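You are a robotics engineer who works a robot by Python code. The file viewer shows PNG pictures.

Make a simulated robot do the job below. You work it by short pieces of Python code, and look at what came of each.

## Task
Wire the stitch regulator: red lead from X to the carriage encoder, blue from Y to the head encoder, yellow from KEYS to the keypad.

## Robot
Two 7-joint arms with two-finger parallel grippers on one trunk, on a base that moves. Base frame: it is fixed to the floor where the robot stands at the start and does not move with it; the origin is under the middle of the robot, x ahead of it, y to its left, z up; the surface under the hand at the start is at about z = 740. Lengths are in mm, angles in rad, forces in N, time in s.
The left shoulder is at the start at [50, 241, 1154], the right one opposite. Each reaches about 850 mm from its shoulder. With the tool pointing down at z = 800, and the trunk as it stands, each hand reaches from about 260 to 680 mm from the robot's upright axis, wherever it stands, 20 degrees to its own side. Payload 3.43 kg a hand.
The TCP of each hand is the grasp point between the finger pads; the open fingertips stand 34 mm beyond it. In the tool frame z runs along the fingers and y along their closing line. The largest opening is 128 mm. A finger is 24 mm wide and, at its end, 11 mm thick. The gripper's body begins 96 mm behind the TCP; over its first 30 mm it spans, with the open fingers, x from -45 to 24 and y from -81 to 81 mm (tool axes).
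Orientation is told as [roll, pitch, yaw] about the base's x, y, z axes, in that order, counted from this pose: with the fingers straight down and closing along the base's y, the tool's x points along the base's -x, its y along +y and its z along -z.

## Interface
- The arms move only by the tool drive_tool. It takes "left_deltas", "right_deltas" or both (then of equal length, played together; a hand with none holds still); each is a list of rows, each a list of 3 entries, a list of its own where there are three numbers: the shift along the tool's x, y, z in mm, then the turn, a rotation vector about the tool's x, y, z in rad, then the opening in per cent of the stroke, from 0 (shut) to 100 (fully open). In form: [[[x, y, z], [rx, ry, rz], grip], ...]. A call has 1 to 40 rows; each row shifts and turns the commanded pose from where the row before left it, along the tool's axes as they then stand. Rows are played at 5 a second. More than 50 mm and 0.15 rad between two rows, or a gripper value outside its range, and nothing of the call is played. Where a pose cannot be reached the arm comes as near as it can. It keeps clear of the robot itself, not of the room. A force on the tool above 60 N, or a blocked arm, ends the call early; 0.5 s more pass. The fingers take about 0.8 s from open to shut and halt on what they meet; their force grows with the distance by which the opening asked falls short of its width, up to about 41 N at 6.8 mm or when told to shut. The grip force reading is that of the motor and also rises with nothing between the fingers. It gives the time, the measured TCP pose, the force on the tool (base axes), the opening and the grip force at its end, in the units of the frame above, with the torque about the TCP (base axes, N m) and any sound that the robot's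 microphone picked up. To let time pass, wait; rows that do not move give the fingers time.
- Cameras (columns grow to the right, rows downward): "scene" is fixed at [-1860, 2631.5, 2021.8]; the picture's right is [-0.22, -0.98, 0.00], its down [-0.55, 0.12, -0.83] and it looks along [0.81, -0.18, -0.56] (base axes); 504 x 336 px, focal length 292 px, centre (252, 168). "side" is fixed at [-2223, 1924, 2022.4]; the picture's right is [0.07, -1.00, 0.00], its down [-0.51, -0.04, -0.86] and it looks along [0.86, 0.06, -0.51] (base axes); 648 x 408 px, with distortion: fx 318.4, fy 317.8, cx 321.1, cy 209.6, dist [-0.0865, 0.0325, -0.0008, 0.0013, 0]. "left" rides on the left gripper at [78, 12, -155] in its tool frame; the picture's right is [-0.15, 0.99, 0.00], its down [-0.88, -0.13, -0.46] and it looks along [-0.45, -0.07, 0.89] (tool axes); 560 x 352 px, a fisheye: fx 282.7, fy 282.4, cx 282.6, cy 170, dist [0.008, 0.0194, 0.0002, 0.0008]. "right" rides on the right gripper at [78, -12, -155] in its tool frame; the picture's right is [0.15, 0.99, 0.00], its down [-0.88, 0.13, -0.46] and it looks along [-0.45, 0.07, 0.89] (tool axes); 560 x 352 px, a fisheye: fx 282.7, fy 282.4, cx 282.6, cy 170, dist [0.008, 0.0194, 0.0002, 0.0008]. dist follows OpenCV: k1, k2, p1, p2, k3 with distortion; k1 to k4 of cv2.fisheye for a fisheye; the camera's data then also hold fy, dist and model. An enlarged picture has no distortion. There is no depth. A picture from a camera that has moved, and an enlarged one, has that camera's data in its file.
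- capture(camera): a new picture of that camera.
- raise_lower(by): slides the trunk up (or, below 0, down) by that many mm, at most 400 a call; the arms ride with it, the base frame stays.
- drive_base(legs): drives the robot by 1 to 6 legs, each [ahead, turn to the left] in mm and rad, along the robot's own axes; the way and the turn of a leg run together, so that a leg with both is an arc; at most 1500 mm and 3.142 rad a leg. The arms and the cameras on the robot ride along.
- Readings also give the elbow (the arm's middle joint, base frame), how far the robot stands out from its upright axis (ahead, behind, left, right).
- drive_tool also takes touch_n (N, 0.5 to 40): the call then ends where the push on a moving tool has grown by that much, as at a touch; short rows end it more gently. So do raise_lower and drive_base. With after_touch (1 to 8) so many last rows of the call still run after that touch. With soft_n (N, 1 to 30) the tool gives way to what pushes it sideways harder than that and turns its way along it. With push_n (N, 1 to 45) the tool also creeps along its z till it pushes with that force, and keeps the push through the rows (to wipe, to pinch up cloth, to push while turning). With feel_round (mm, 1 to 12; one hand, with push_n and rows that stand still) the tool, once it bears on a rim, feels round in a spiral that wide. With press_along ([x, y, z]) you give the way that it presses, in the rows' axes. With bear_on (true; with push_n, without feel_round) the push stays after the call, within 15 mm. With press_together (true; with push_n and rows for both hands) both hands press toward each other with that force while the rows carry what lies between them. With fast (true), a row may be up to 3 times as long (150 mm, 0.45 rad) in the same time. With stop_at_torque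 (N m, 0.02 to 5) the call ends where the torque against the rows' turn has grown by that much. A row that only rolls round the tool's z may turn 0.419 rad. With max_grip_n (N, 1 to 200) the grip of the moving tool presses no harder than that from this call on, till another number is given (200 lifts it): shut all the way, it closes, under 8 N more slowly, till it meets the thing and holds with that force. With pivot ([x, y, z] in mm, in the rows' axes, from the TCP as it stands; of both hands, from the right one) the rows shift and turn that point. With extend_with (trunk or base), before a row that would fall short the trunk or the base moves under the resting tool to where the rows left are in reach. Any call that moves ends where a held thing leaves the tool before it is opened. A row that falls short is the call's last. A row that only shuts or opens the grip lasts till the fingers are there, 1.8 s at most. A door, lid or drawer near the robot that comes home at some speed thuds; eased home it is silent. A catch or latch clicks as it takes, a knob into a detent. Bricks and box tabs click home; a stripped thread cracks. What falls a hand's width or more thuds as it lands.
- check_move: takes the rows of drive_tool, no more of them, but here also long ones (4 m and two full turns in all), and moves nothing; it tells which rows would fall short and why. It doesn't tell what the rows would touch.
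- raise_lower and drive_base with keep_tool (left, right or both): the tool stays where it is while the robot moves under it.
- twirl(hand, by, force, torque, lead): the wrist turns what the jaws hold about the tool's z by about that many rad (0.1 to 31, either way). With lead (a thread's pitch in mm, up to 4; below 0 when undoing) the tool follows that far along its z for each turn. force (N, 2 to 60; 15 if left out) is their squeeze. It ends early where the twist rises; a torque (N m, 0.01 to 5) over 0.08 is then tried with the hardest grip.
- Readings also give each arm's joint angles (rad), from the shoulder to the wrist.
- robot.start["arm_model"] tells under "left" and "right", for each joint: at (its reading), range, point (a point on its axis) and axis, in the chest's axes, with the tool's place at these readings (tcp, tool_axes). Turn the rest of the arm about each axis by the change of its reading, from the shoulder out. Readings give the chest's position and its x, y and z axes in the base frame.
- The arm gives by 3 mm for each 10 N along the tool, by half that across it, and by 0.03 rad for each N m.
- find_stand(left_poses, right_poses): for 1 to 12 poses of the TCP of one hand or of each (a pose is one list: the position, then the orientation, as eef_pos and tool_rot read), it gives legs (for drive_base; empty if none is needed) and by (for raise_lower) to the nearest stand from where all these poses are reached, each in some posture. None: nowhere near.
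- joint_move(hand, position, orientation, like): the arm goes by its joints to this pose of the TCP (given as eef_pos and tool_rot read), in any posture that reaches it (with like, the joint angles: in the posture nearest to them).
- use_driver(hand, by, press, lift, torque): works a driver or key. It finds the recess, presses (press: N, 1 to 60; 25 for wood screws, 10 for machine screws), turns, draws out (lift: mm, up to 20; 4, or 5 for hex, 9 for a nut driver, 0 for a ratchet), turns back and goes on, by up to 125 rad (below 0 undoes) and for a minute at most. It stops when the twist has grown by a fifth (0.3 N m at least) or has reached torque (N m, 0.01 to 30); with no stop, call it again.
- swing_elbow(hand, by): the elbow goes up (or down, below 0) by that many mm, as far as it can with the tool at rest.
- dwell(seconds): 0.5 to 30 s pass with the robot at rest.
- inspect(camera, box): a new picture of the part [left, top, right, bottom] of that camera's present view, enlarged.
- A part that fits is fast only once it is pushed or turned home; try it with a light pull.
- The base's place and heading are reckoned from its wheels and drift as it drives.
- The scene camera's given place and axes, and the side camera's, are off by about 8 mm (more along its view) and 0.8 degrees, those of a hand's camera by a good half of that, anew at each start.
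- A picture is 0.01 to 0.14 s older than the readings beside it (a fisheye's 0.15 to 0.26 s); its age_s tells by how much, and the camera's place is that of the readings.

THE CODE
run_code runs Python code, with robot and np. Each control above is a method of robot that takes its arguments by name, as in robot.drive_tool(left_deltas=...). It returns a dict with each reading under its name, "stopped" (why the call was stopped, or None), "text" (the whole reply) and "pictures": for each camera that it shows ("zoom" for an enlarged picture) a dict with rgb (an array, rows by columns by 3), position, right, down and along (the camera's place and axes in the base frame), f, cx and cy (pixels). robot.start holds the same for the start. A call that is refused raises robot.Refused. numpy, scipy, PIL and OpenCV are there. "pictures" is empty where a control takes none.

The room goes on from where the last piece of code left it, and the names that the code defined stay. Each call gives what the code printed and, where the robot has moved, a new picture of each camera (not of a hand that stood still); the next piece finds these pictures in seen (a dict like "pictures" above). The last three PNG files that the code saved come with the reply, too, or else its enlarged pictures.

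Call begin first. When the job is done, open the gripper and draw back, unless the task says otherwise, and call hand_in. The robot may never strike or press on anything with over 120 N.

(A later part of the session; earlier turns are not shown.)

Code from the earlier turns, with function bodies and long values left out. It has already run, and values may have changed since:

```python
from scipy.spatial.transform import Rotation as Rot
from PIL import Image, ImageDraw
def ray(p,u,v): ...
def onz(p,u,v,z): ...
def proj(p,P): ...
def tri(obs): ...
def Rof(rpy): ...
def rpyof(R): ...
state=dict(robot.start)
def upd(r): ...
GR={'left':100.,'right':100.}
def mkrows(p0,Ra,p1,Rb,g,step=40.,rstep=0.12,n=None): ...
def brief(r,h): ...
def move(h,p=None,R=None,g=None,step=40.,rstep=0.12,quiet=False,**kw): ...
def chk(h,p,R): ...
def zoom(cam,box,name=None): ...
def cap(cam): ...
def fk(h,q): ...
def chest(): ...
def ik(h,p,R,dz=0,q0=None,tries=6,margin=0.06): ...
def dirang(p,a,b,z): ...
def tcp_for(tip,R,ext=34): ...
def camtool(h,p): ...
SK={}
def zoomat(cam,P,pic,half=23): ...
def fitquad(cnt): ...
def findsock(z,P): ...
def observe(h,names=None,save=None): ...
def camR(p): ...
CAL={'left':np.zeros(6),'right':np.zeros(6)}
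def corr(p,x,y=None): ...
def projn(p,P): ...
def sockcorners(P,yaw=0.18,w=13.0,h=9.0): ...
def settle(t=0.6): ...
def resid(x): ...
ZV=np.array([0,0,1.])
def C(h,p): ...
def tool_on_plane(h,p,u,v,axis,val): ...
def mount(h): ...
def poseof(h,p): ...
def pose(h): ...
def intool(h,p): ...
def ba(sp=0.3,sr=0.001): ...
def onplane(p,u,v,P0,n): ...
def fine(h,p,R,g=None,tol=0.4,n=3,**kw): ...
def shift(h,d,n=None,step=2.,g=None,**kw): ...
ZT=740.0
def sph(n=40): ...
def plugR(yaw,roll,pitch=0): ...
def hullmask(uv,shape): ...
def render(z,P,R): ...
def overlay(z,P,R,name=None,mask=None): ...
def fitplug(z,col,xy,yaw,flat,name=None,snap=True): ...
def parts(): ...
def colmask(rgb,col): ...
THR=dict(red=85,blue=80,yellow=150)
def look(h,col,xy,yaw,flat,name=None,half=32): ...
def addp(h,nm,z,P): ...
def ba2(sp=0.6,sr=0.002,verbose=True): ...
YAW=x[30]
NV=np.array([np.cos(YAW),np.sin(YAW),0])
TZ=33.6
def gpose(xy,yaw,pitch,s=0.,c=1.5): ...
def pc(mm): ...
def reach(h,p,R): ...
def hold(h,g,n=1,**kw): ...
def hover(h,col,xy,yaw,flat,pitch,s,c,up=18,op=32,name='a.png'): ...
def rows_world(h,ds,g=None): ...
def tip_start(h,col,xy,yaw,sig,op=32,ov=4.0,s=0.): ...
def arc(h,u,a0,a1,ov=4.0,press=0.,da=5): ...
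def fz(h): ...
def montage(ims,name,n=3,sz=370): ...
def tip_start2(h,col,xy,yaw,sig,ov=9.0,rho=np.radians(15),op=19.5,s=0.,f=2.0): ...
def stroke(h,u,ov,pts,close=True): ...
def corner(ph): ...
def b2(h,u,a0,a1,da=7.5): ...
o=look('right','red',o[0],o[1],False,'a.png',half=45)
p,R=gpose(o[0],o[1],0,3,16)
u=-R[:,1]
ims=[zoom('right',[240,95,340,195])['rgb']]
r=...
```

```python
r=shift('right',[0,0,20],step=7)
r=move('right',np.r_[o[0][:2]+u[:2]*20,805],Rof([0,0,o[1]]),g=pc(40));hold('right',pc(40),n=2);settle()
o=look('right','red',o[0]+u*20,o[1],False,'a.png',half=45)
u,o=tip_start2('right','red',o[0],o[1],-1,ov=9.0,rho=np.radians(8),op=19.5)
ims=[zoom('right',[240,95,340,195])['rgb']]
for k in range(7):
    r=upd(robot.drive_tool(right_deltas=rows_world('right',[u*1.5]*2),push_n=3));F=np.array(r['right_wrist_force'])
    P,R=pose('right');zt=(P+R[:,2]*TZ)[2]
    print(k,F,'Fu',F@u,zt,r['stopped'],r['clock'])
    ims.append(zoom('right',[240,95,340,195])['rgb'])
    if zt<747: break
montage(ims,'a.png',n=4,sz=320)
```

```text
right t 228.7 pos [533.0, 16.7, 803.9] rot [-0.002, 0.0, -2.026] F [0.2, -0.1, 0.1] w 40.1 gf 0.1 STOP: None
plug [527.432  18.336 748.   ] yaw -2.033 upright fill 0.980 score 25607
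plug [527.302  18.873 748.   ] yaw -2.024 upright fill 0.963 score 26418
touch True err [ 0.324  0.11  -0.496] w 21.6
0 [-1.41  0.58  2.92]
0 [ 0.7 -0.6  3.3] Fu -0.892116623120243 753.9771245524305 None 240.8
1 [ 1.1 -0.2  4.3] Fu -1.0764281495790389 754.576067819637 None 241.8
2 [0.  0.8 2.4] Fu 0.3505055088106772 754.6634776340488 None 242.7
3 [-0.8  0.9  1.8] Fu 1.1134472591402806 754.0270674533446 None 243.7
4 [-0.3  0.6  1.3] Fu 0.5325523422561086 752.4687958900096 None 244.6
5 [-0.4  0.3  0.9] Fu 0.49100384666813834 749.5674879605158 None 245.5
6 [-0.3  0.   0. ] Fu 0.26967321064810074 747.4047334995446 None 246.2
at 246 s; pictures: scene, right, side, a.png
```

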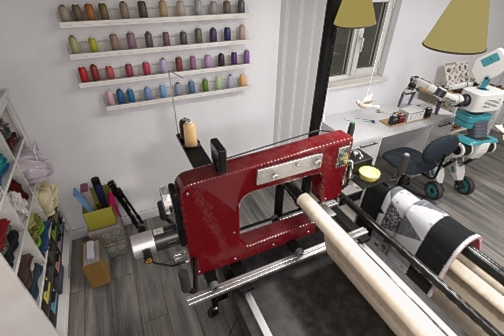

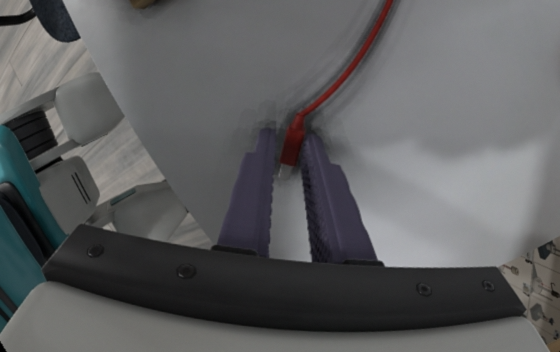

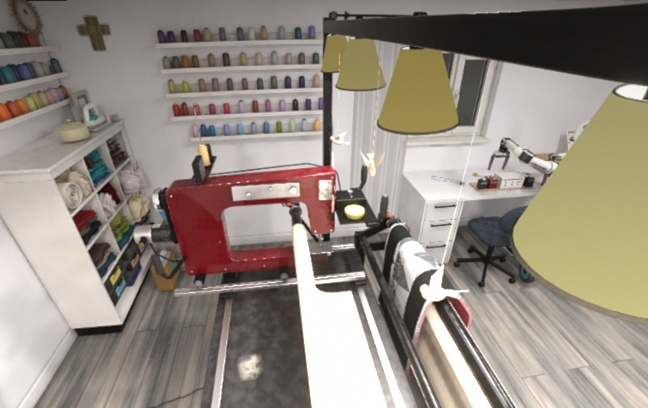

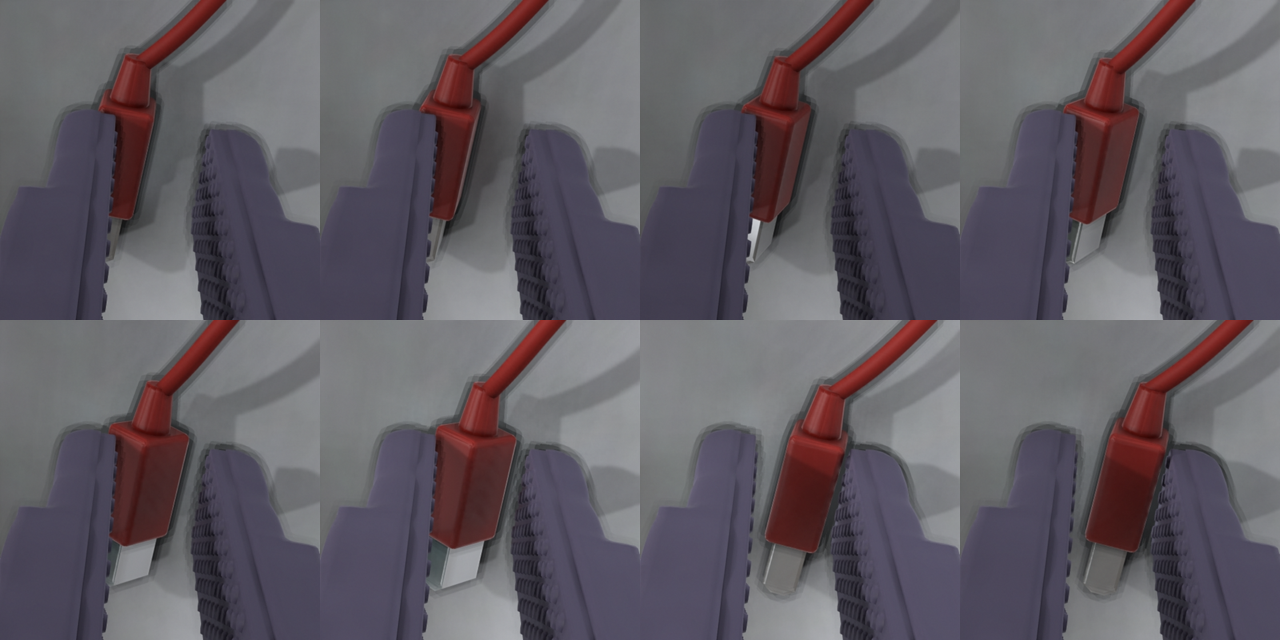

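```python
def tip_start2(h,col,xy,yaw,sig,ov=11.0,rho=np.radians(15),op=20,s=0.,f=2.0):
    o=hover(h,col,xy,yaw,False,0,s,16,up=8,op=32)
    P,y=o[0],o[1]
    R=Rof([0,0,y]);u=R[:,1]*sig;ax=np.cross(u,ZV)
    R2=Rot.from_rotvec(ax*rho).as_matrix()@R
    d=np.array([np.cos(y),np.sin(y),0])
    E=P+u*(6-ov)+s*d;E[2]=ZT+16
    hold(h,pc(op),n=3);w=state[h+'_gripper_width']
    p=E-R2[:,1]*sig*w/2-R2[:,2]*TZ
    assert reach(h,p+[0,0,5],R2)
    move(h,p+[0,0,3],R2,step=5,quiet=True);settle()
    r=shift(h,[0,0,-6],step=0.5,touch_n=2.0);settle()
    Q,Rq=pose(h);print('touch',r['stopped'] is not None,'err',Q-p,'lat',(Q-p)@u,'w',state[h+'_gripper_width'])
    return u,o
def edge_z(h,sig):
    P,R=pose(h);return (P+R[:,2]*TZ+R[:,1]*sig*state[h+'_gripper_width']/2)[2]
hold('right',pc(26),n=2)
r=shift('right',[0,0,24],step=7)
r=move('right',np.r_[o[0][:2]+u[:2]*8,805],Rof([0,0,o[1]]),g=pc(40));hold('right',pc(40),n=2);settle()
o=look('right','red',o[0]+u*8,o[1],False,'a.png',half=45)
u,o=tip_start2('right','red',o[0],o[1],-1,ov=11.0,rho=np.radians(16),op=20)
ims=[zoom('right',[240,95,340,195])['rgb']]
for k in range(10):
    r=upd(robot.drive_tool(right_deltas=rows_world('right',[u*1.5]*2),push_n=3));F=np.array(r['right_wrist_force'])
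    zt=edge_z('right',-1)
    print(k,F,'Fu',F@u,zt,r['stopped'],r['clock'])
    ims.append(zoom('right',[240,95,340,195])['rgb'])
    if zt<753.3: break
r=hold('right',0,n=1,max_grip_n=20);brief(r,'right');settle()
ims.append(zoom('right',[240,95,340,195])['rgb'])
montage(ims,'a.png',n=4,sz=320)
```

```text
right t 249.3 pos [519.0, 23.9, 805.8] rot [-0.002, 0.006, -2.028] F [0.4, 0.4, -0.2] w 40.1 gf 0.1 STOP: None
plug [519.998  24.396 748.   ] yaw -2.122 upright fill 0.965 score 25591
plug [520.52   24.662 748.   ] yaw -2.122 upright fill 0.953 score 26128
touch True err [-0.622  1.901 -1.964] lat 1.526591418368124 w 25.5
0 [ 1.2 -0.6  4. ] Fu -1.3364461214173502 754.0728492179796 None 261.0
1 [ 0.3 -1.4  1.6] Fu -0.9892542005050061 754.5771833965425 None 262.3
2 [ 1.  -0.2  2.7] Fu -0.9564708603449648 755.1707543480636 None 263.7
3 [ 0.7 -2.4  2.6] Fu -1.854027549873884 755.2991351817234 None 264.4
4 [0.2 0.2 2.8] Fu -0.06550677940006458 755.8537835813567 None 265.5
5 [0.1 0.6 0.8] Fu 0.22930367836023516 755.2687301114713 None 266.7
6 [0.2 0.6 4.7] Fu 0.14413887504814937 754.6344638435962 None 268.0
7 [0.4 1.1 3.3] Fu 0.23586633648424532 754.7921775930856 None 269.0
8 [0.7 0.4 1.5] Fu -0.38650796873638643 754.1591542711602 None 269.8
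9 [ 0.   0.5 -0.5] Fu 0.26205706806026746 751.7603844717091 None 270.6
right t 271.5 pos [518.3, 29.1, 782.4] rot [-0.284, 0.0, -2.123] F [-0.4, 0.1, 0.1] w 12.8 gf 20.6 STOP: None
at 272 s; pictures: scene, right, side, a.png
```

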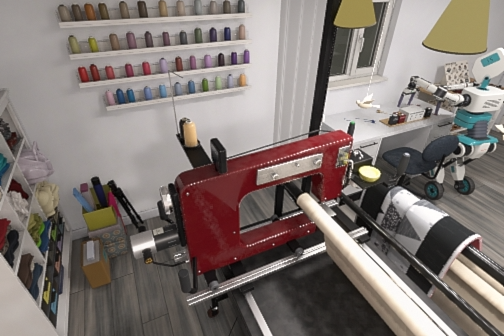

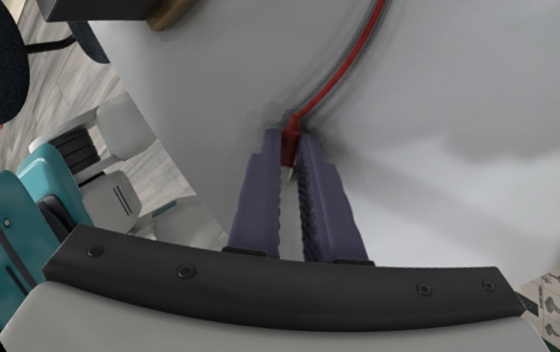

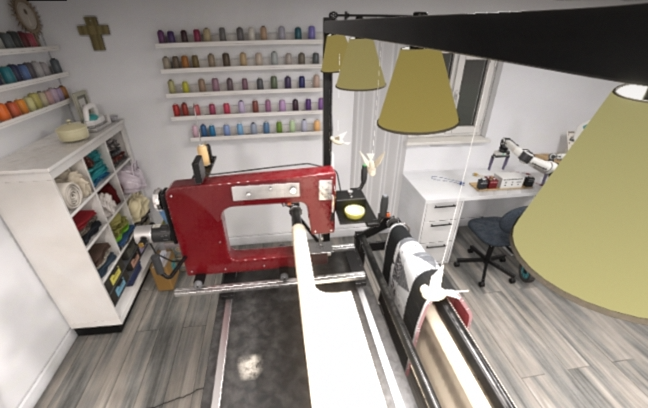

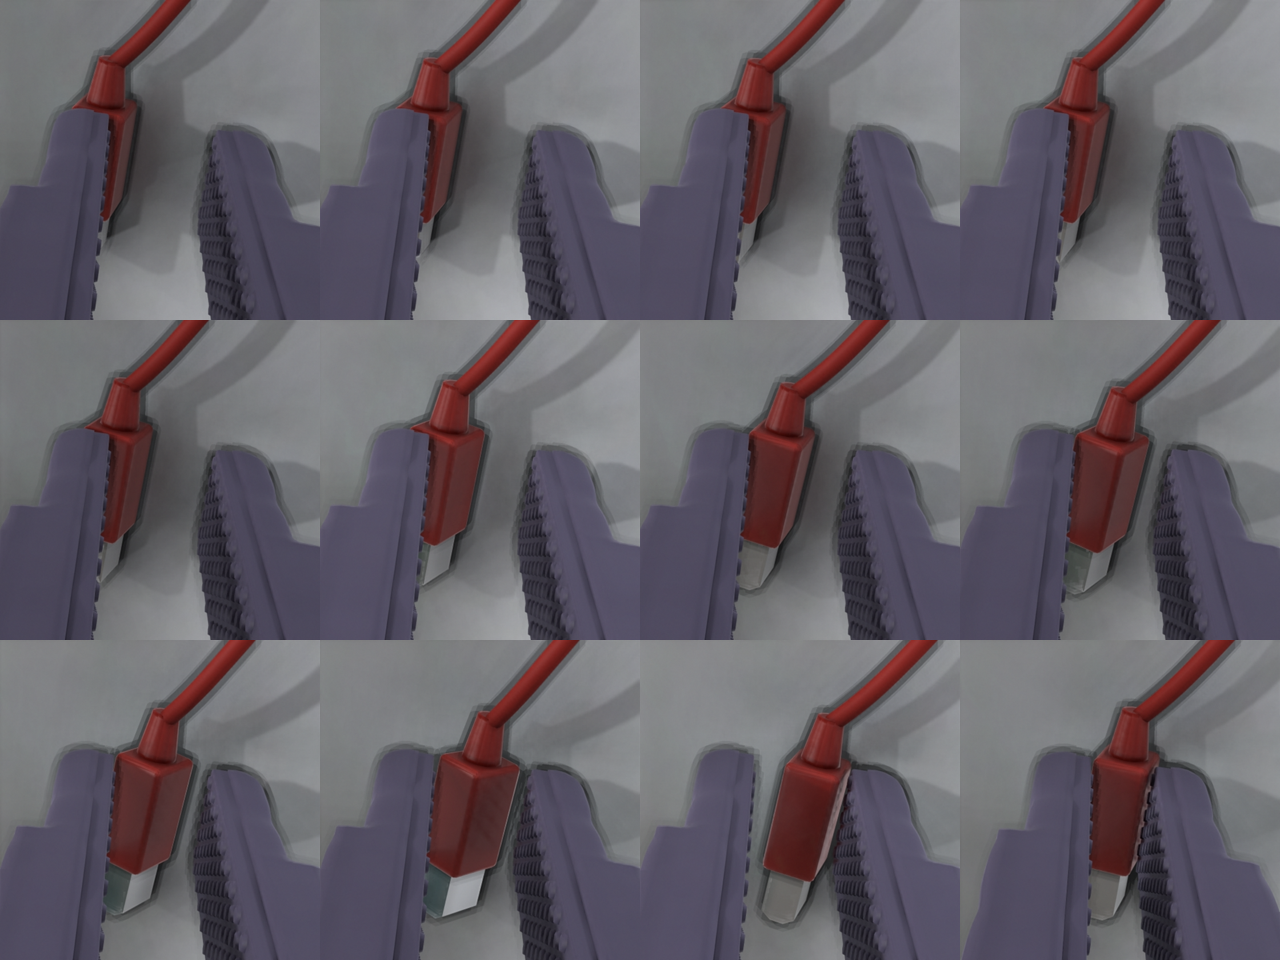

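```python
hold('right',pc(28),n=3,max_grip_n=200)
r=shift('right',[0,0,40],step=10)
r=move('right',[520,30,830],Rof([0,0,-2.1]),g=pc(40));settle()
o1=look('right','red',[512,30],-2.15,False,'a.png',half=45)
r=move('right',[720,10,850],Rof([0,0.55,-1.85]),g=pc(40));settle()
o2=look('right','red',[763,45],-1.86,False,'b.png',half=40)
p,R=gpose(o2[0],o2[1],0.6,s=-2);print(reach('right',p,R))
```

```text
right t 275.5 pos [518.4, 30.9, 827.7] rot [0.0, 0.004, -2.099] F [-0.5, 0.8, 0.0] w 39.7 gf 0.1 STOP: None
plug [510.767  32.321 748.   ] yaw -2.147 upright fill 0.991 score 20921
right t 277.8 pos [719.1, 11.5, 851.3] rot [0.0, 0.552, -1.845] F [-0.5, -0.1, 0.0] w 39.7 gf 0.0 STOP: None
plug [764.821  44.988 748.   ] yaw -1.939 upright fill 0.788 score 11605
True
at 278 s; pictures: scene, right, side, a.png, b.png
```

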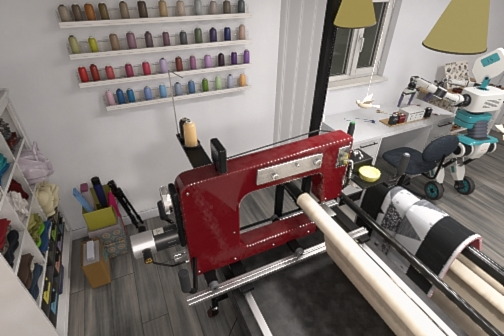

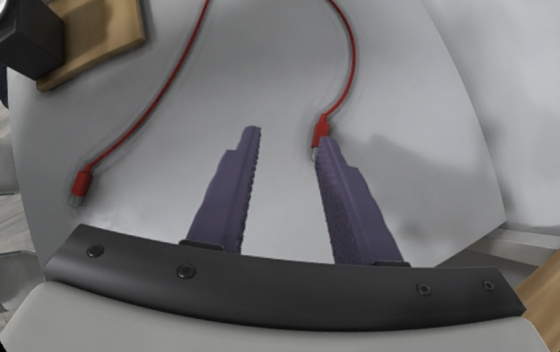

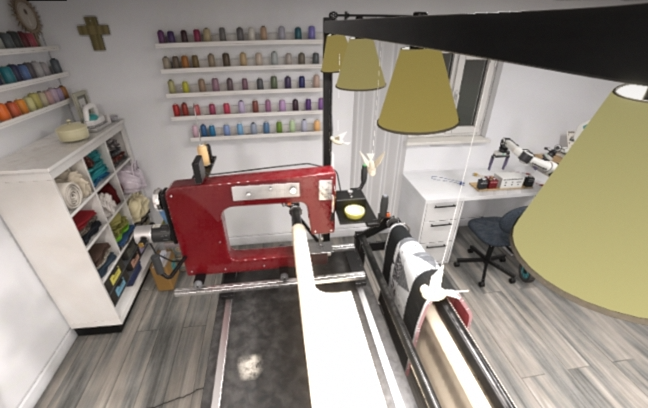

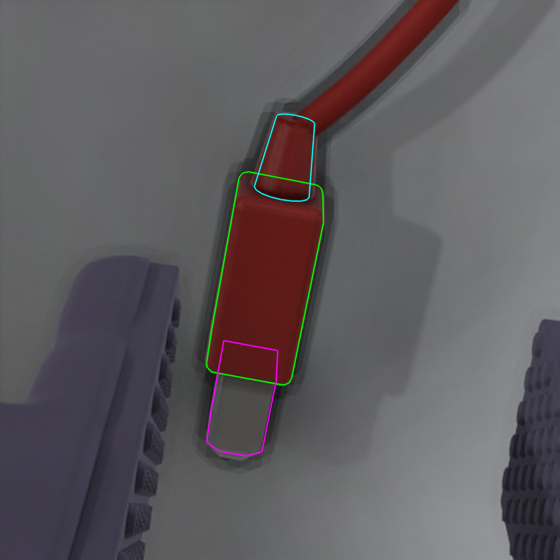

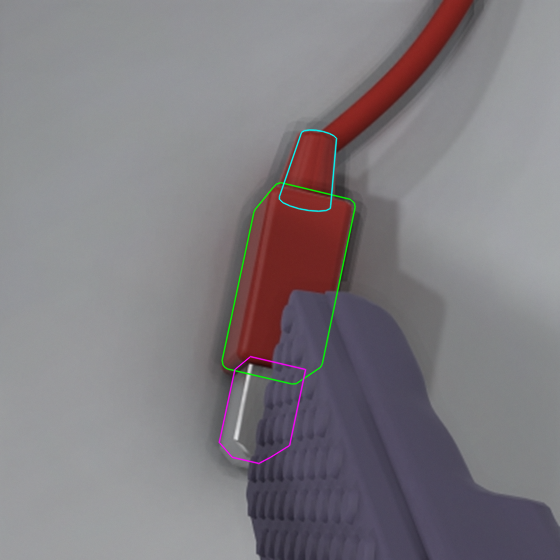

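```python
def grasp(h,col,xy,yaw,pitch,s=-2,c=2.0,op=30,force=20,name='a.png',flat=False):
    o=hover(h,col,xy,yaw,flat,pitch,s,c,up=22,op=op,name=name)
    p,R=gpose(o[0],o[1],pitch,s,c)
    assert reach(h,p,R)
    if np.linalg.norm((p-pose(h)[0])[:2])>4 or abs(o[1]-yaw)>0.08:
        o=hover(h,col,o[0],o[1],flat,pitch,s,c,up=20,op=op,name=name);p,R=gpose(o[0],o[1],pitch,s,c)
    r=move(h,p,R,step=4,touch_n=4)
    if r['stopped']: print('descent stopped',pose(h)[0]-p);return None
    r=hold(h,0,n=2,max_grip_n=force);brief(r,h)
    return o
def place(h,xy,yaw,pitch,s=-2,c=2.0,op=26,up=45):
    p,R=gpose(xy,yaw,pitch,s,c)
    assert reach(h,p+[0,0,20],R)
    move(h,p+[0,0,20],R,step=20,quiet=True);settle()
    r=move(h,p+[0,0,-1],R,step=3,touch_n=3)
    hold(h,pc(op),n=3,max_grip_n=200)
    shift(h,[0,0,up],step=15);settle()
o=grasp('right','red',[764.5,45],-1.93,0.6)
if o is not None and 10.5<state['right_gripper_width']<12.5:
    shift('right',[0,0,25],step=8)
    place('right',[535,-45],-2.1,0.6)
    o2=look('right','red',[535,-45],-2.1,False,'b.png',half=45)
```

```text
plug [764.99   45.725 748.   ] yaw -1.933 upright fill 0.968 score 23593
right t 281.5 pos [758.8, 30.3, 777.2] rot [-0.004, 0.604, -1.938] F [0.2, 0.1, 0.0] w 29.6 gf 0.0 STOP: None
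right t 283.1 pos [759.2, 30.1, 777.0] rot [-0.004, 0.604, -1.938] F [0.2, -0.5, 0.4] w 11.4 gf 18.1 STOP: None
right t 289.9 pos [526.8, -57.9, 777.5] rot [0.006, 0.605, -2.102] F [0.5, 1.0, 0.5] w 11.4 gf 17.9 STOP: None
plug [535.164 -44.291 748.   ] yaw -2.099 upright fill 0.970 score 19087
at 293 s; pictures: scene, right, side, a.png, b.png
```

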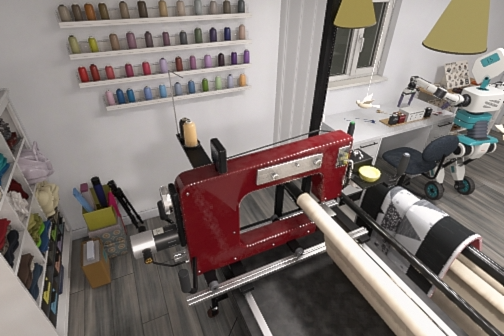

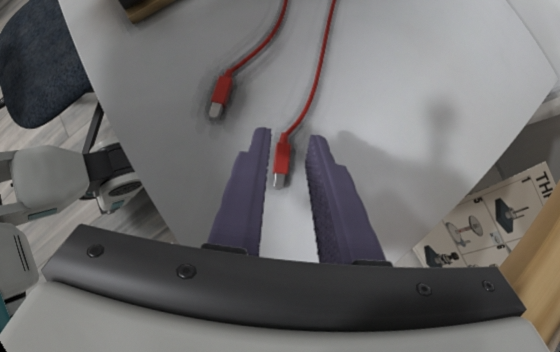

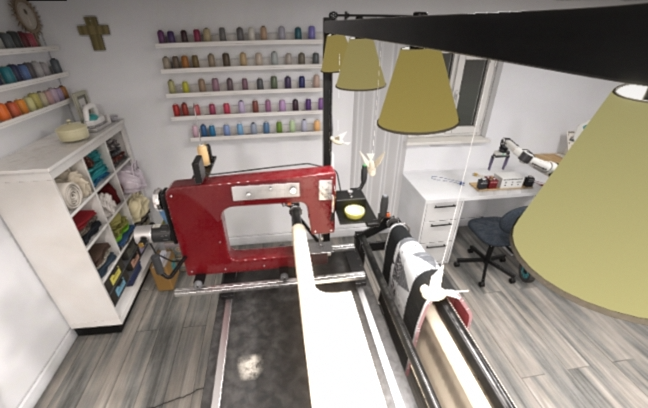

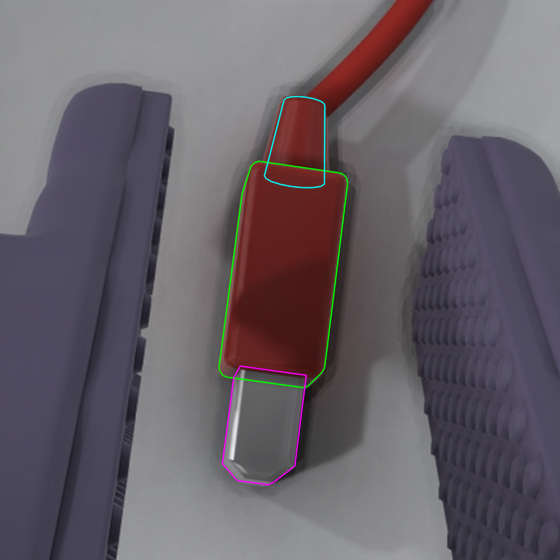

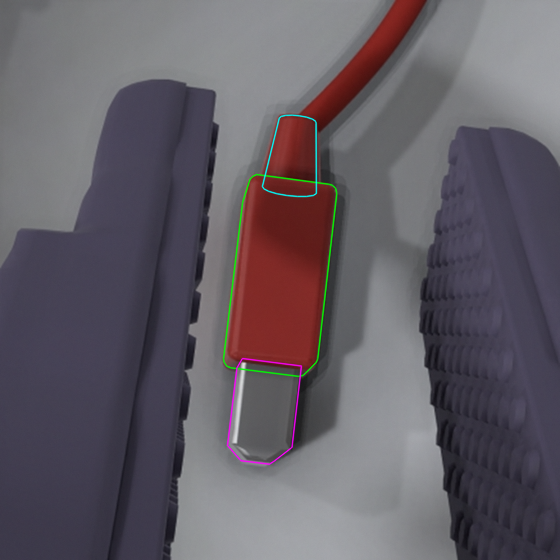

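```python
r=move('right',[520,-60,950],Rof([0,0,-1.6]),g=100);settle();W1=C('right',cap('right'))
r=move('left',[460,520,1000],Rof([0,-0.1,0.2]))
r=upd(robot.drive_base(legs=[[-95,0]]));print(r['text']);settle()
W2=C('right',cap('right'))
Image.fromarray(W1['rgb']).resize((1120,704)).save('a.png');Image.fromarray(W2['rgb']).resize((1120,704)).save('b.png')
z=zoom('scene',[400,50,504,130],'c.png')
```

```text
right t 294.5 pos [519.4, -57.7, 950.3] rot [-0.004, 0.008, -1.593] F [1.2, -0.6, 0.2] w 128.1 gf 0.1 STOP: None
left t 296.1 pos [457.8, 520.0, 999.3] rot [0.0, -0.101, 0.196] F [-0.3, -0.4, 0.4] w 128.0 gf 0.0 STOP: None
clock: 297.5
left_eef_pos: [360.5, 520.5, 1000.4]
left_tool_rot: [0.003, -0.099, 0.199]
left_wrist_force: [-0.2, -0.3, -0.4]
left_moment: [-0.02, -0.02, 0.0]
left_gripper_width: 128.0
left_grasp_force: 0.0
left_joint angles: [0.199, 1.984, -0.007, 1.679, 1.972, -1.627, 0.291]
left_elbow: [43.2, 526.1, 1178.2]
right_eef_pos: [422.8, -58.8, 950.0]
right_tool_rot: [-0.002, 0.01, -1.596]
right_wrist_force: [0.5, 0.0, -0.2]
right_moment: [0.0, -0.02, -0.01]
right_gripper_width: 128.1
right_grasp_force: 0.1
right_joint angles: [1.967, 0.398, -1.646, 1.684, -1.196, 1.6, -0.265]
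right_elbow: [319.3, -344.3, 1169.2]
trunk travel left (down, up): [-227.0, 174.0]
robot x, y, heading: [-2.4, -2.0, -0.001]
stands out: [506.0, 280.0, 601.0, 400.0]
chest position: [-1.1, -0.4, 1055.0]
chest axes: [[1.0, 0.0006, 0.0004], [-0.0006, 1.0, 0.0], [-0.0004, 0.0, 1.0]]
stops so far: 1
at 298 s; pictures: scene, right, left, side, a.png, b.png, c.png
```

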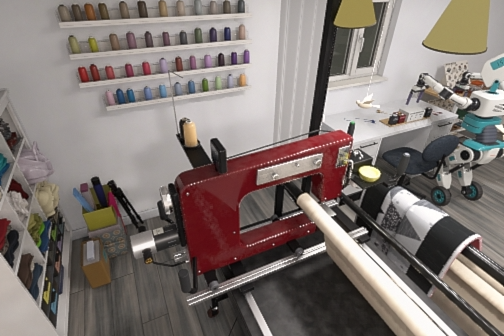

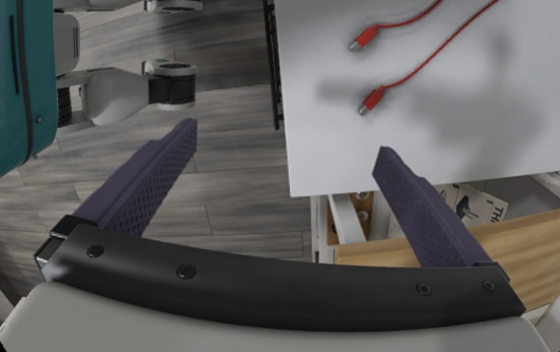

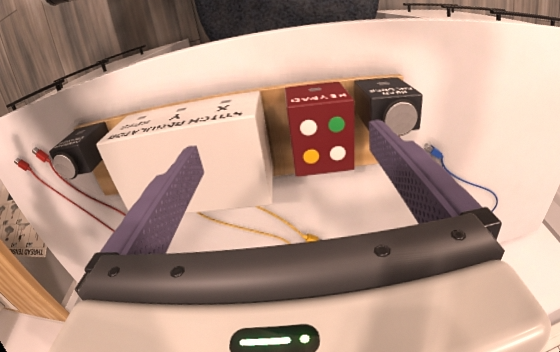

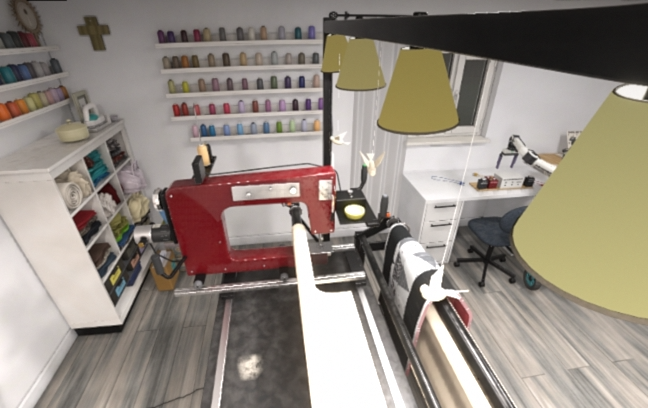

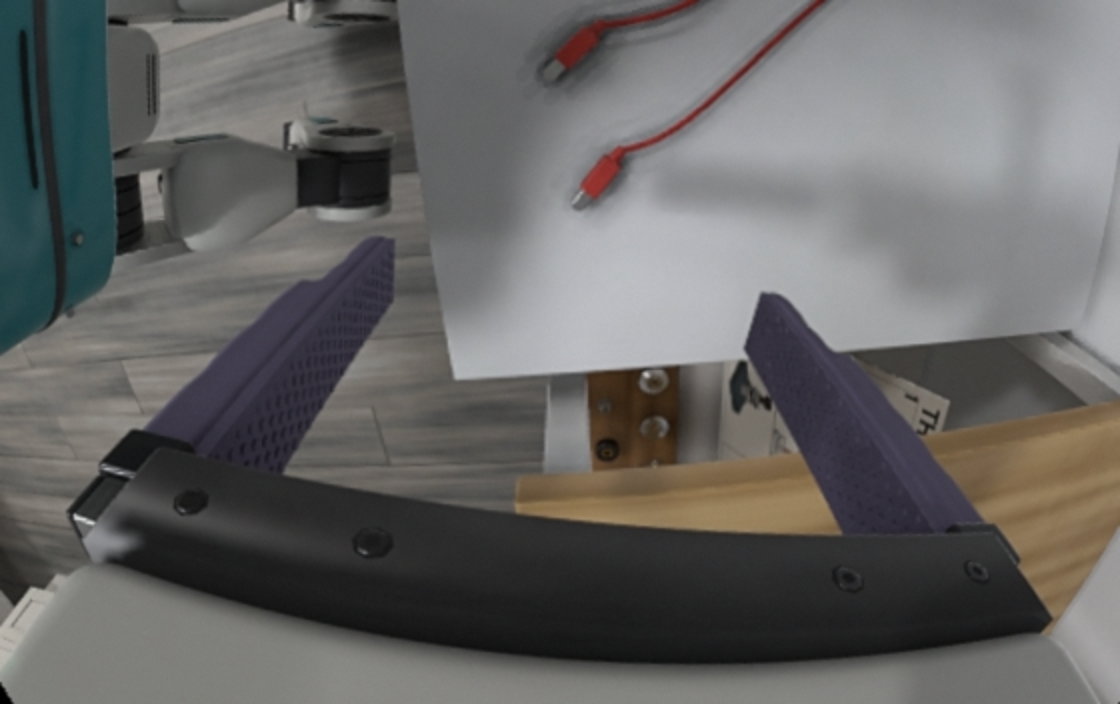

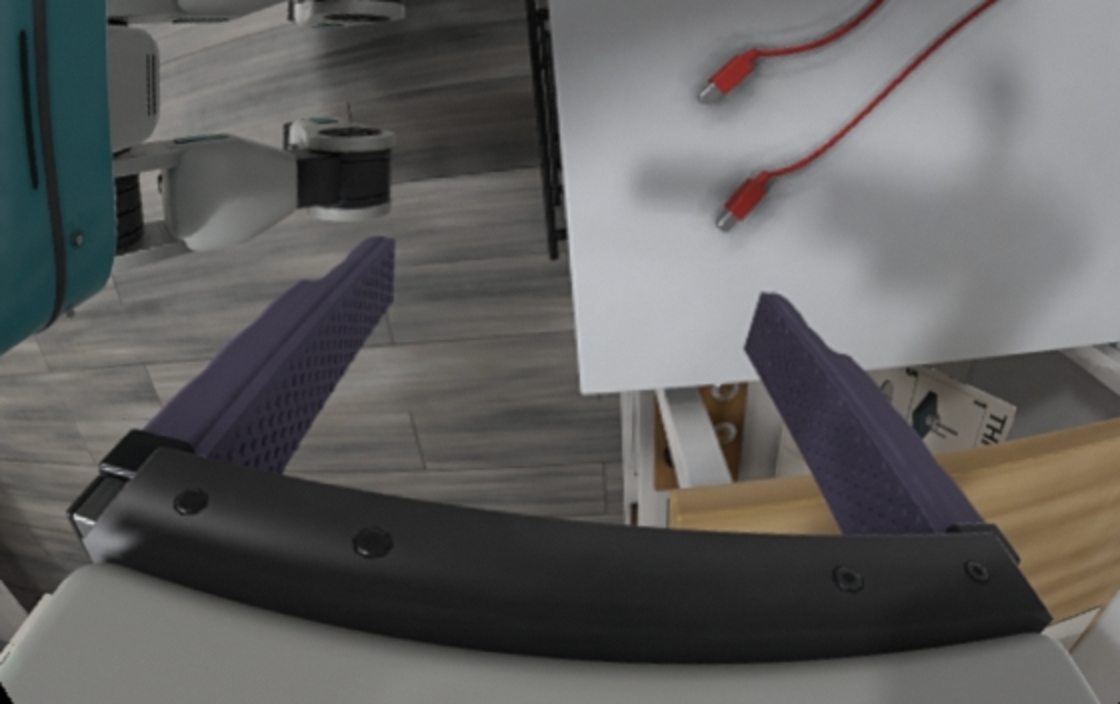

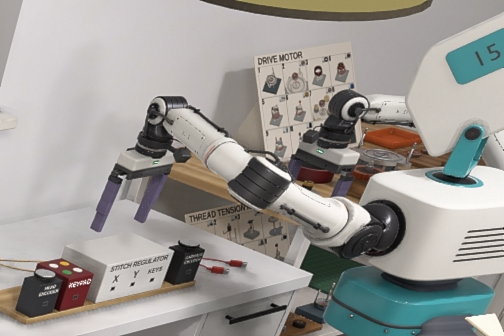

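```python
print('wood corner',tri([(W1,258,251),(W2,335,256)]),'desk corner',tri([(W1,227,190),(W2,290.5,196.5)]))
def chk1(h,p,R):
    p0,Ra=pose(h);return robot.check_move(**{h+'_deltas':mkrows(p0,Ra,np.array(p,float),R,GR[h],step=60,rstep=0.2)})['text']
LAM=0.28
def hposes(H,gam=0.4,az=-np.pi/2):
    a=np.array([np.cos(az)*np.cos(gam),np.sin(az)*np.cos(gam),np.sin(gam)])
    Rh=Rof([0,-(gam+LAM),az]);Rt=Rof([0,np.pi/2-gam,az])
    return a,Rh,Rt
H=np.array([480,130,950.]);a,Rh,Rt=hposes(H)
pt=H+a*(16+TZ)
print(chk1('right',pt,Rt));Rt2=Rot.from_rotvec(a*-np.pi/2).as_matrix()@Rt;print(Rt2[:,0]);print(chk1('right',pt,Rt2))
print(ik('right',pt,Rt),ik('right',pt,Rt2))
print(chk1('left',H-Rh[:,2]*28,Rh))
p,R=gpose([511,32],-2.15,-LAM,-4,2);print(p,chk1('left',p,R),ik('left',p,R))
for n in('X',):
    R=Rof([0,-LAM,YAW]);print(n,chk1('left',SK[n]-NV*45-R[:,2]*29,R))
R=Rof([0,-LAM,YAW]);print(chk1('right',SK['carr']-NV*45-R[:,2]*29,R))
```

```text
wood corner (array([ 504.243, -227.197,  839.493]), [0.63, 0.63]) desk corner (array([ 447.533, -211.543,  731.17 ]), [0.3, 0.3])
every row is in reach
[1. 0. 0.]
every row is in reach
(np.float64(3.2163169043369023e-07), array([ 1.213,  0.474, -1.059,  1.644, -1.243,  0.914, -0.654])) (np.float64(5.0303908458627494e-08), array([ 1.609,  0.56 , -1.602,  1.644, -0.69 ,  0.61 ,  0.617]))
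every row is in reach
[518.272  43.119 777.608] left hand would fall short: row 10, 11, 12 (row 10: joint 1, 2 at its end (1 is at the shoulder); short by 22.0 mm and 0.087 rad; another posture of the arm reaches the last pose; with extend_with the robot looks for a place from which the rows are in reach) (np.float64(4.6383600373978424e-07), array([ 1.491,  0.309, -1.605,  1.19 ,  1.792, -1.408, -1.299]))
X every row is in reach
right hand would fall short: row 9 (row 9: the arm would meet the robot's body; short by 15.0 mm and 0.087 rad; no clear posture reaches the last pose from here; it does with the tool turned by [0.14, 0.209, 0.052] rad about the base axes; with extend_with the robot looks for a place from which the rows are in reach)
at 298 s; pictures: scene, side
```

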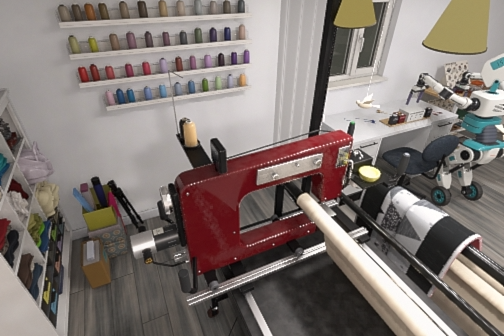

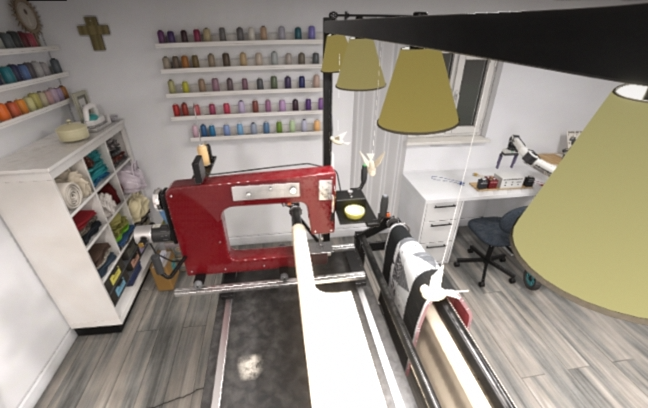

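```python
print(reach('right',[470,-130,1030],Rt))
r=move('right',[470,-130,1030],Rt,g=pc(24))
Rl=Rof([0,-LAM,-1.3])
e,q=ik('left',[480,220,930],Rl,q0=[1.49,0.5,-1.6,1.5,1.79,-1.41,-1.0]);print(e,q)
r=upd(robot.joint_move(hand='left',position=[480,220,930],orientation=list(rpyof(Rl)),like=q.tolist()));print(r['text'])
p,R=gpose([511,32],-2.15,-LAM,-4,2);print(chk1('left',p,R))
```

```text
True
right t 300.6 pos [472.7, -129.7, 1030.4] rot [-0.001, 1.175, -1.569] F [0.2, -0.4, 0.1] w 24.0 gf 0.1 STOP: None
0.7954537574728492 [ 1.672  0.932 -1.408  1.719  1.804 -1.558 -0.482]
clock: 304.0
left_eef_pos: [480.0, 219.7, 930.1]
left_tool_rot: [0.006, -0.28, -1.3]
left_wrist_force: [0.8, 1.1, 0.1]
left_moment: [0.01, -0.01, 0.0]
left_gripper_width: 128.0
left_grasp_force: 0.0
left_joint angles: [1.651, 0.929, -1.354, 1.724, 1.789, -1.59, -0.469]
left_elbow: [247.9, 475.4, 1079.6]
right_eef_pos: [471.4, -129.2, 1030.6]
right_tool_rot: [-0.001, 1.174, -1.567]
right_wrist_force: [-0.1, 0.0, 0.7]
right_moment: [-0.02, -0.01, 0.02]
right_gripper_width: 24.0
right_grasp_force: 0.1
right_joint angles: [1.471, 1.035, -1.225, 1.658, -0.625, 1.148, -1.051]
right_elbow: [221.5, -494.9, 1042.5]
trunk travel left (down, up): [-233.0, 168.0]
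robot x, y, heading: [-2.9, -2.0, -0.001]
stands out: [562.0, 280.0, 545.0, 566.0]
chest position: [-1.3, 1.3, 1055.1]
chest axes: [[1.0, 0.0006, -0.0001], [-0.0006, 1.0, 0.0001], [0.0001, -0.0001, 1.0]]
stops so far: 1
every row is in reach
at 304 s; pictures: scene, right, left, side
```

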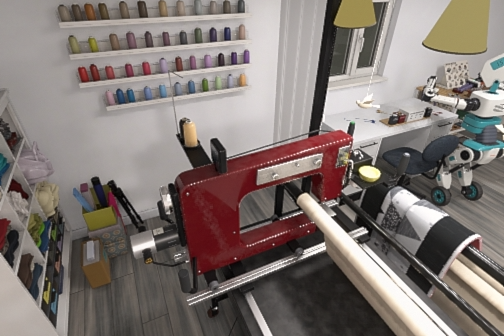

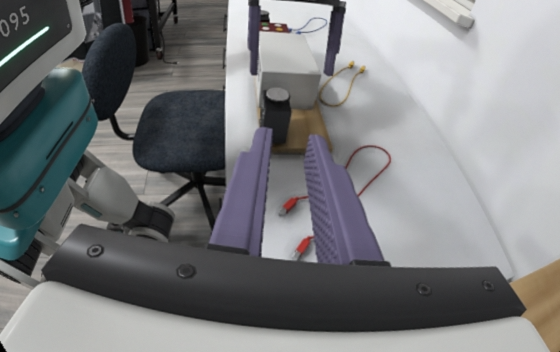

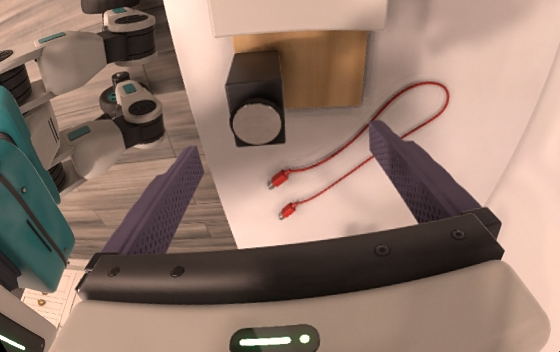

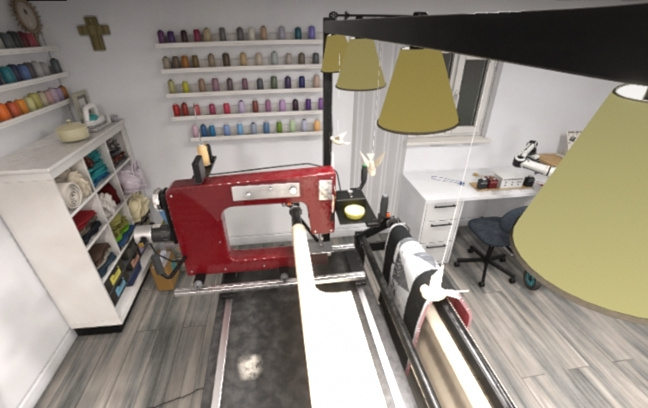

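```python
p,R=gpose([511,32],-2.15,-LAM,-4,2)
r=move('left',[p[0],p[1]+20,920],R,g=pc(36))
r=move('left',p+[0,0,40],R,step=25);settle()
THR['red']=110
o=look('left','red',[511,32],-2.15,False,'a.png',half=45)
```

```text
left t 306.7 pos [518.9, 64.0, 919.3] rot [0.0, -0.282, -2.147] F [-0.5, -0.5, -0.3] w 35.9 gf 0.1 STOP: None
left t 308.1 pos [520.4, 42.6, 815.8] rot [0.0, -0.282, -2.147] F [0.4, -0.9, -0.1] w 35.9 gf 0.2 STOP: None
plug [508.886  34.631 748.   ] yaw -2.227 upright fill 0.994 score 20569
at 309 s; pictures: scene, left, side, a.png
```

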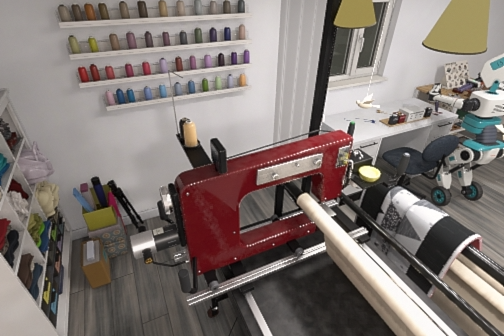

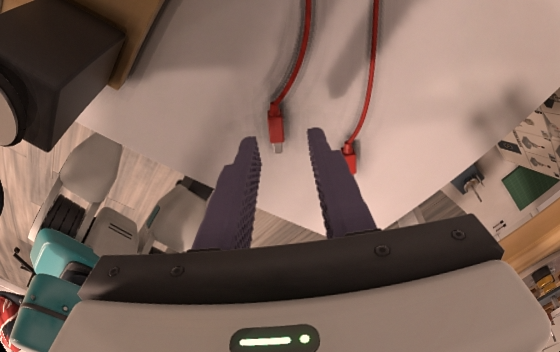

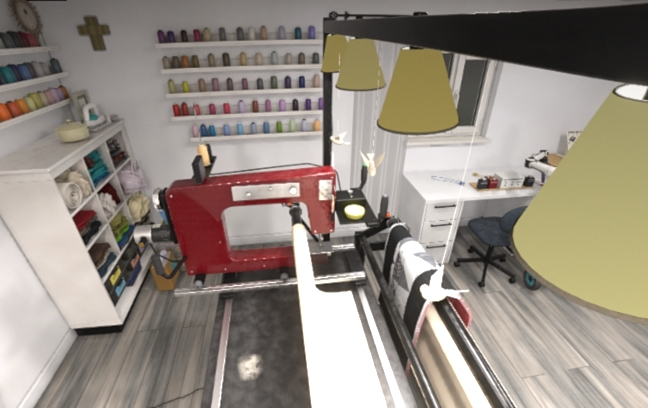

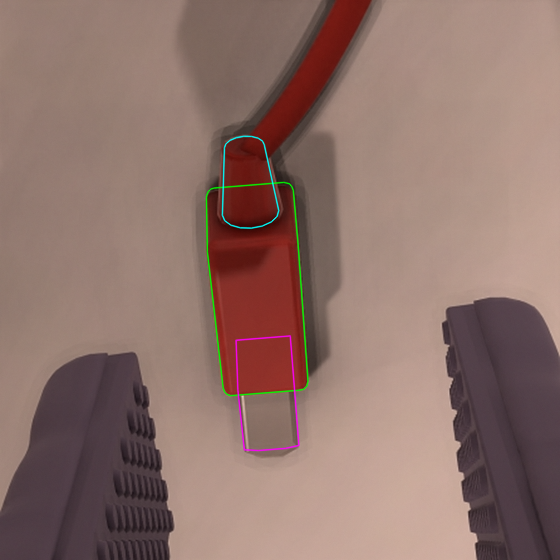

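```python
o=grasp('left','red',o[0],o[1],-LAM,s=-3,c=2.0,force=25)
def nominal_inhand(pitch,s,c,flat):
    p,R=gpose(np.zeros(3),0.,pitch,s,c);P=np.array([0,0,ZT+(6 if flat else 8)])
    return R.T@(P-p),R.T@plugR(0,0 if flat else np.pi/2)
IH={}
IH['left']=nominal_inhand(-LAM,-3,2.0,False)
shift('left',[0,0,40],step=10);settle()
def toolcam(h,z):
    q=intool(h,z);q=corr(q,CAL[h]);q['rgb']=z['rgb'];return q
def inhand_view(h,name='a.png',box=None):
    box=box or ([238,100,328,190] if h=='left' else [245,100,335,190])
    z=toolcam(h,zoom(h,box));overlay(z,*IH[h],name);return z
z=inhand_view('left','b.png');print(IH['left'])
```

```text
plug [509.171  33.796 748.   ] yaw -2.231 upright fill 0.986 score 23005
left t 311.8 pos [514.1, 43.7, 778.4] rot [-0.003, -0.273, -2.233] F [0.0, 0.1, -0.8] w 30.1 gf 0.0 STOP: None
left t 313.4 pos [514.4, 43.7, 778.0] rot [-0.003, -0.273, -2.233] F [0.8, -0.9, 0.2] w 11.6 gf 24.3 STOP: None
(array([-3.625,  0.   , 31.85 ]), array([[-0.961, -0.276, -0.   ],
       [ 0.   ,  0.   , -1.   ],
       [ 0.276, -0.961, -0.   ]]))
at 315 s; pictures: scene, left, side, a.png, b.png
```

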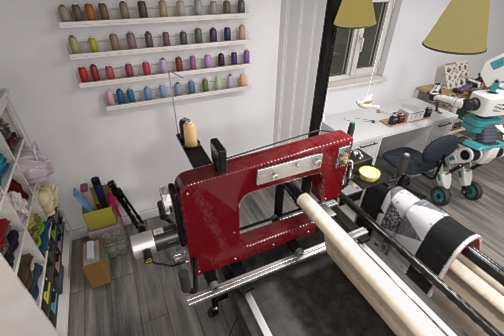

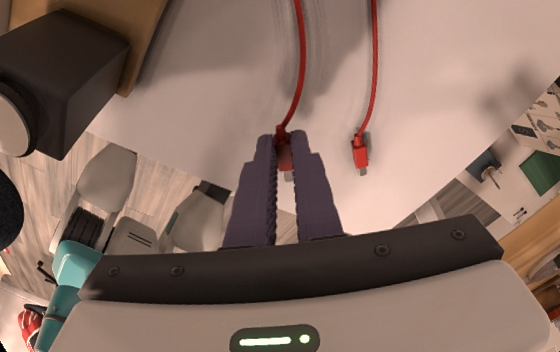

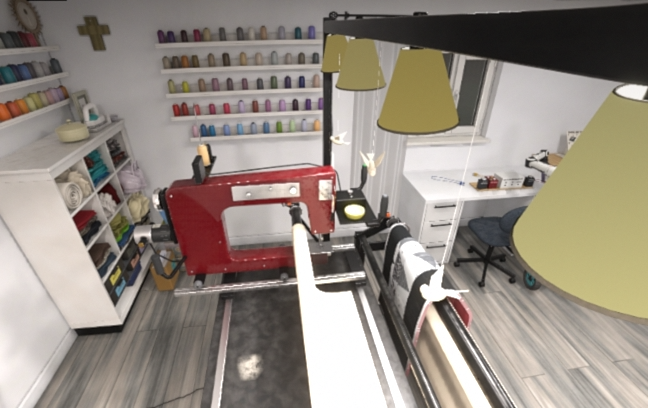

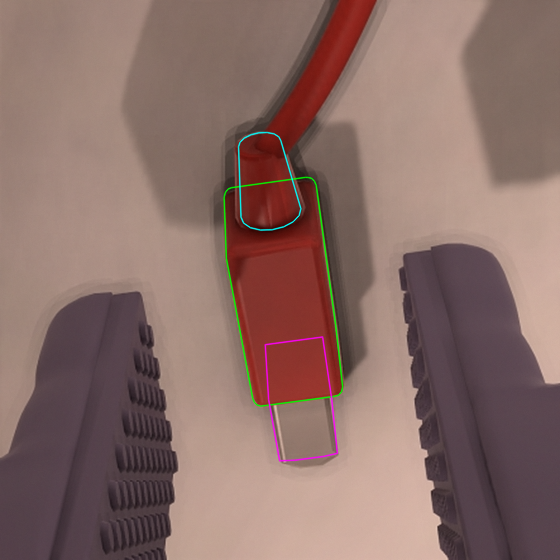

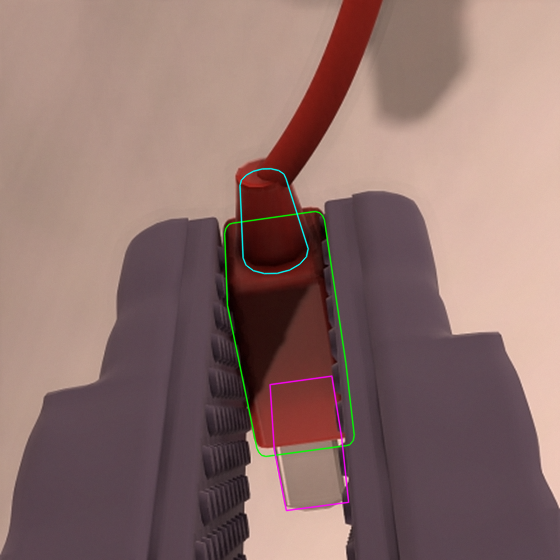

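```python
def tool_for(h,P,Rp):
    t,Q=IH[h];R=Rp@Q.T;return np.array(P)-R@t,R
def plug_world(h):
    P,R=pose(h);t,Q=IH[h];return P+R@t,R@Q
GAM=0.4
IH['left']=(IH['left'][0]+[0.8,0,0.3],IH['left'][1])
Rp=plugR(-np.pi/2,np.pi/2,-GAM)
p,R=tool_for('left',H,Rp);print(p,rpyof(R),reach('left',p,R))
r=move('left',[500,70,900],Rof([0,-0.4,-2.0]),step=25)
r=move('left',p,R,step=25);settle()
Pw,Rw=plug_world('left');a=Rw[:,0];print(Pw,a)
def twister_pose(Pw,Rw,up,back=0.):
    zt=-Rw[:,0];xt=Rw[:,1]*np.sign(Rw[:,1]@up);R=np.array([xt,np.cross(zt,xt),zt]).T
    return Pw+Rw[:,0]*(15.5+back+TZ),R
pt,Rt=twister_pose(Pw,Rw,ZV,25);print(reach('right',pt,Rt))
r=move('right',pt+a*40,Rt,step=25);settle()
r=move('right',pt,Rt,step=15);settle()
Pw,Rw=plug_world('left')
zr_=C('right',zoom('right',[240,85,340,185]));overlay(zr_,Pw,Rw,'a.png')
zl_=C('left',zoom('left',[220,110,350,240]));overlay(zl_,Pw,Rw,'b.png')
```

```text
[480.    152.412 973.223] [ 0.    -0.68  -1.571] True
left t 316.6 pos [498.3, 70.1, 897.9] rot [-0.003, -0.406, -1.999] F [-1.2, -0.6, 0.1] w 11.6 gf 24.6 STOP: None
left t 318.1 pos [479.1, 152.0, 972.0] rot [0.006, -0.677, -1.576] F [0.2, -0.1, -0.3] w 11.6 gf 25.5 STOP: None
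[479.443 130.648 949.691] [-0.005 -0.922  0.387]
True
right t 320.7 pos [479.3, 25.7, 994.2] rot [0.022, 1.179, -1.557] F [0.4, -1.0, 0.0] w 24.0 gf 0.1 STOP: None
right t 322.3 pos [476.6, 64.5, 978.6] rot [0.017, 1.178, -1.551] F [-0.5, 0.0, -0.5] w 24.0 gf 0.0 STOP: None
at 323 s; pictures: scene, right, left, side, a.png, b.png
```

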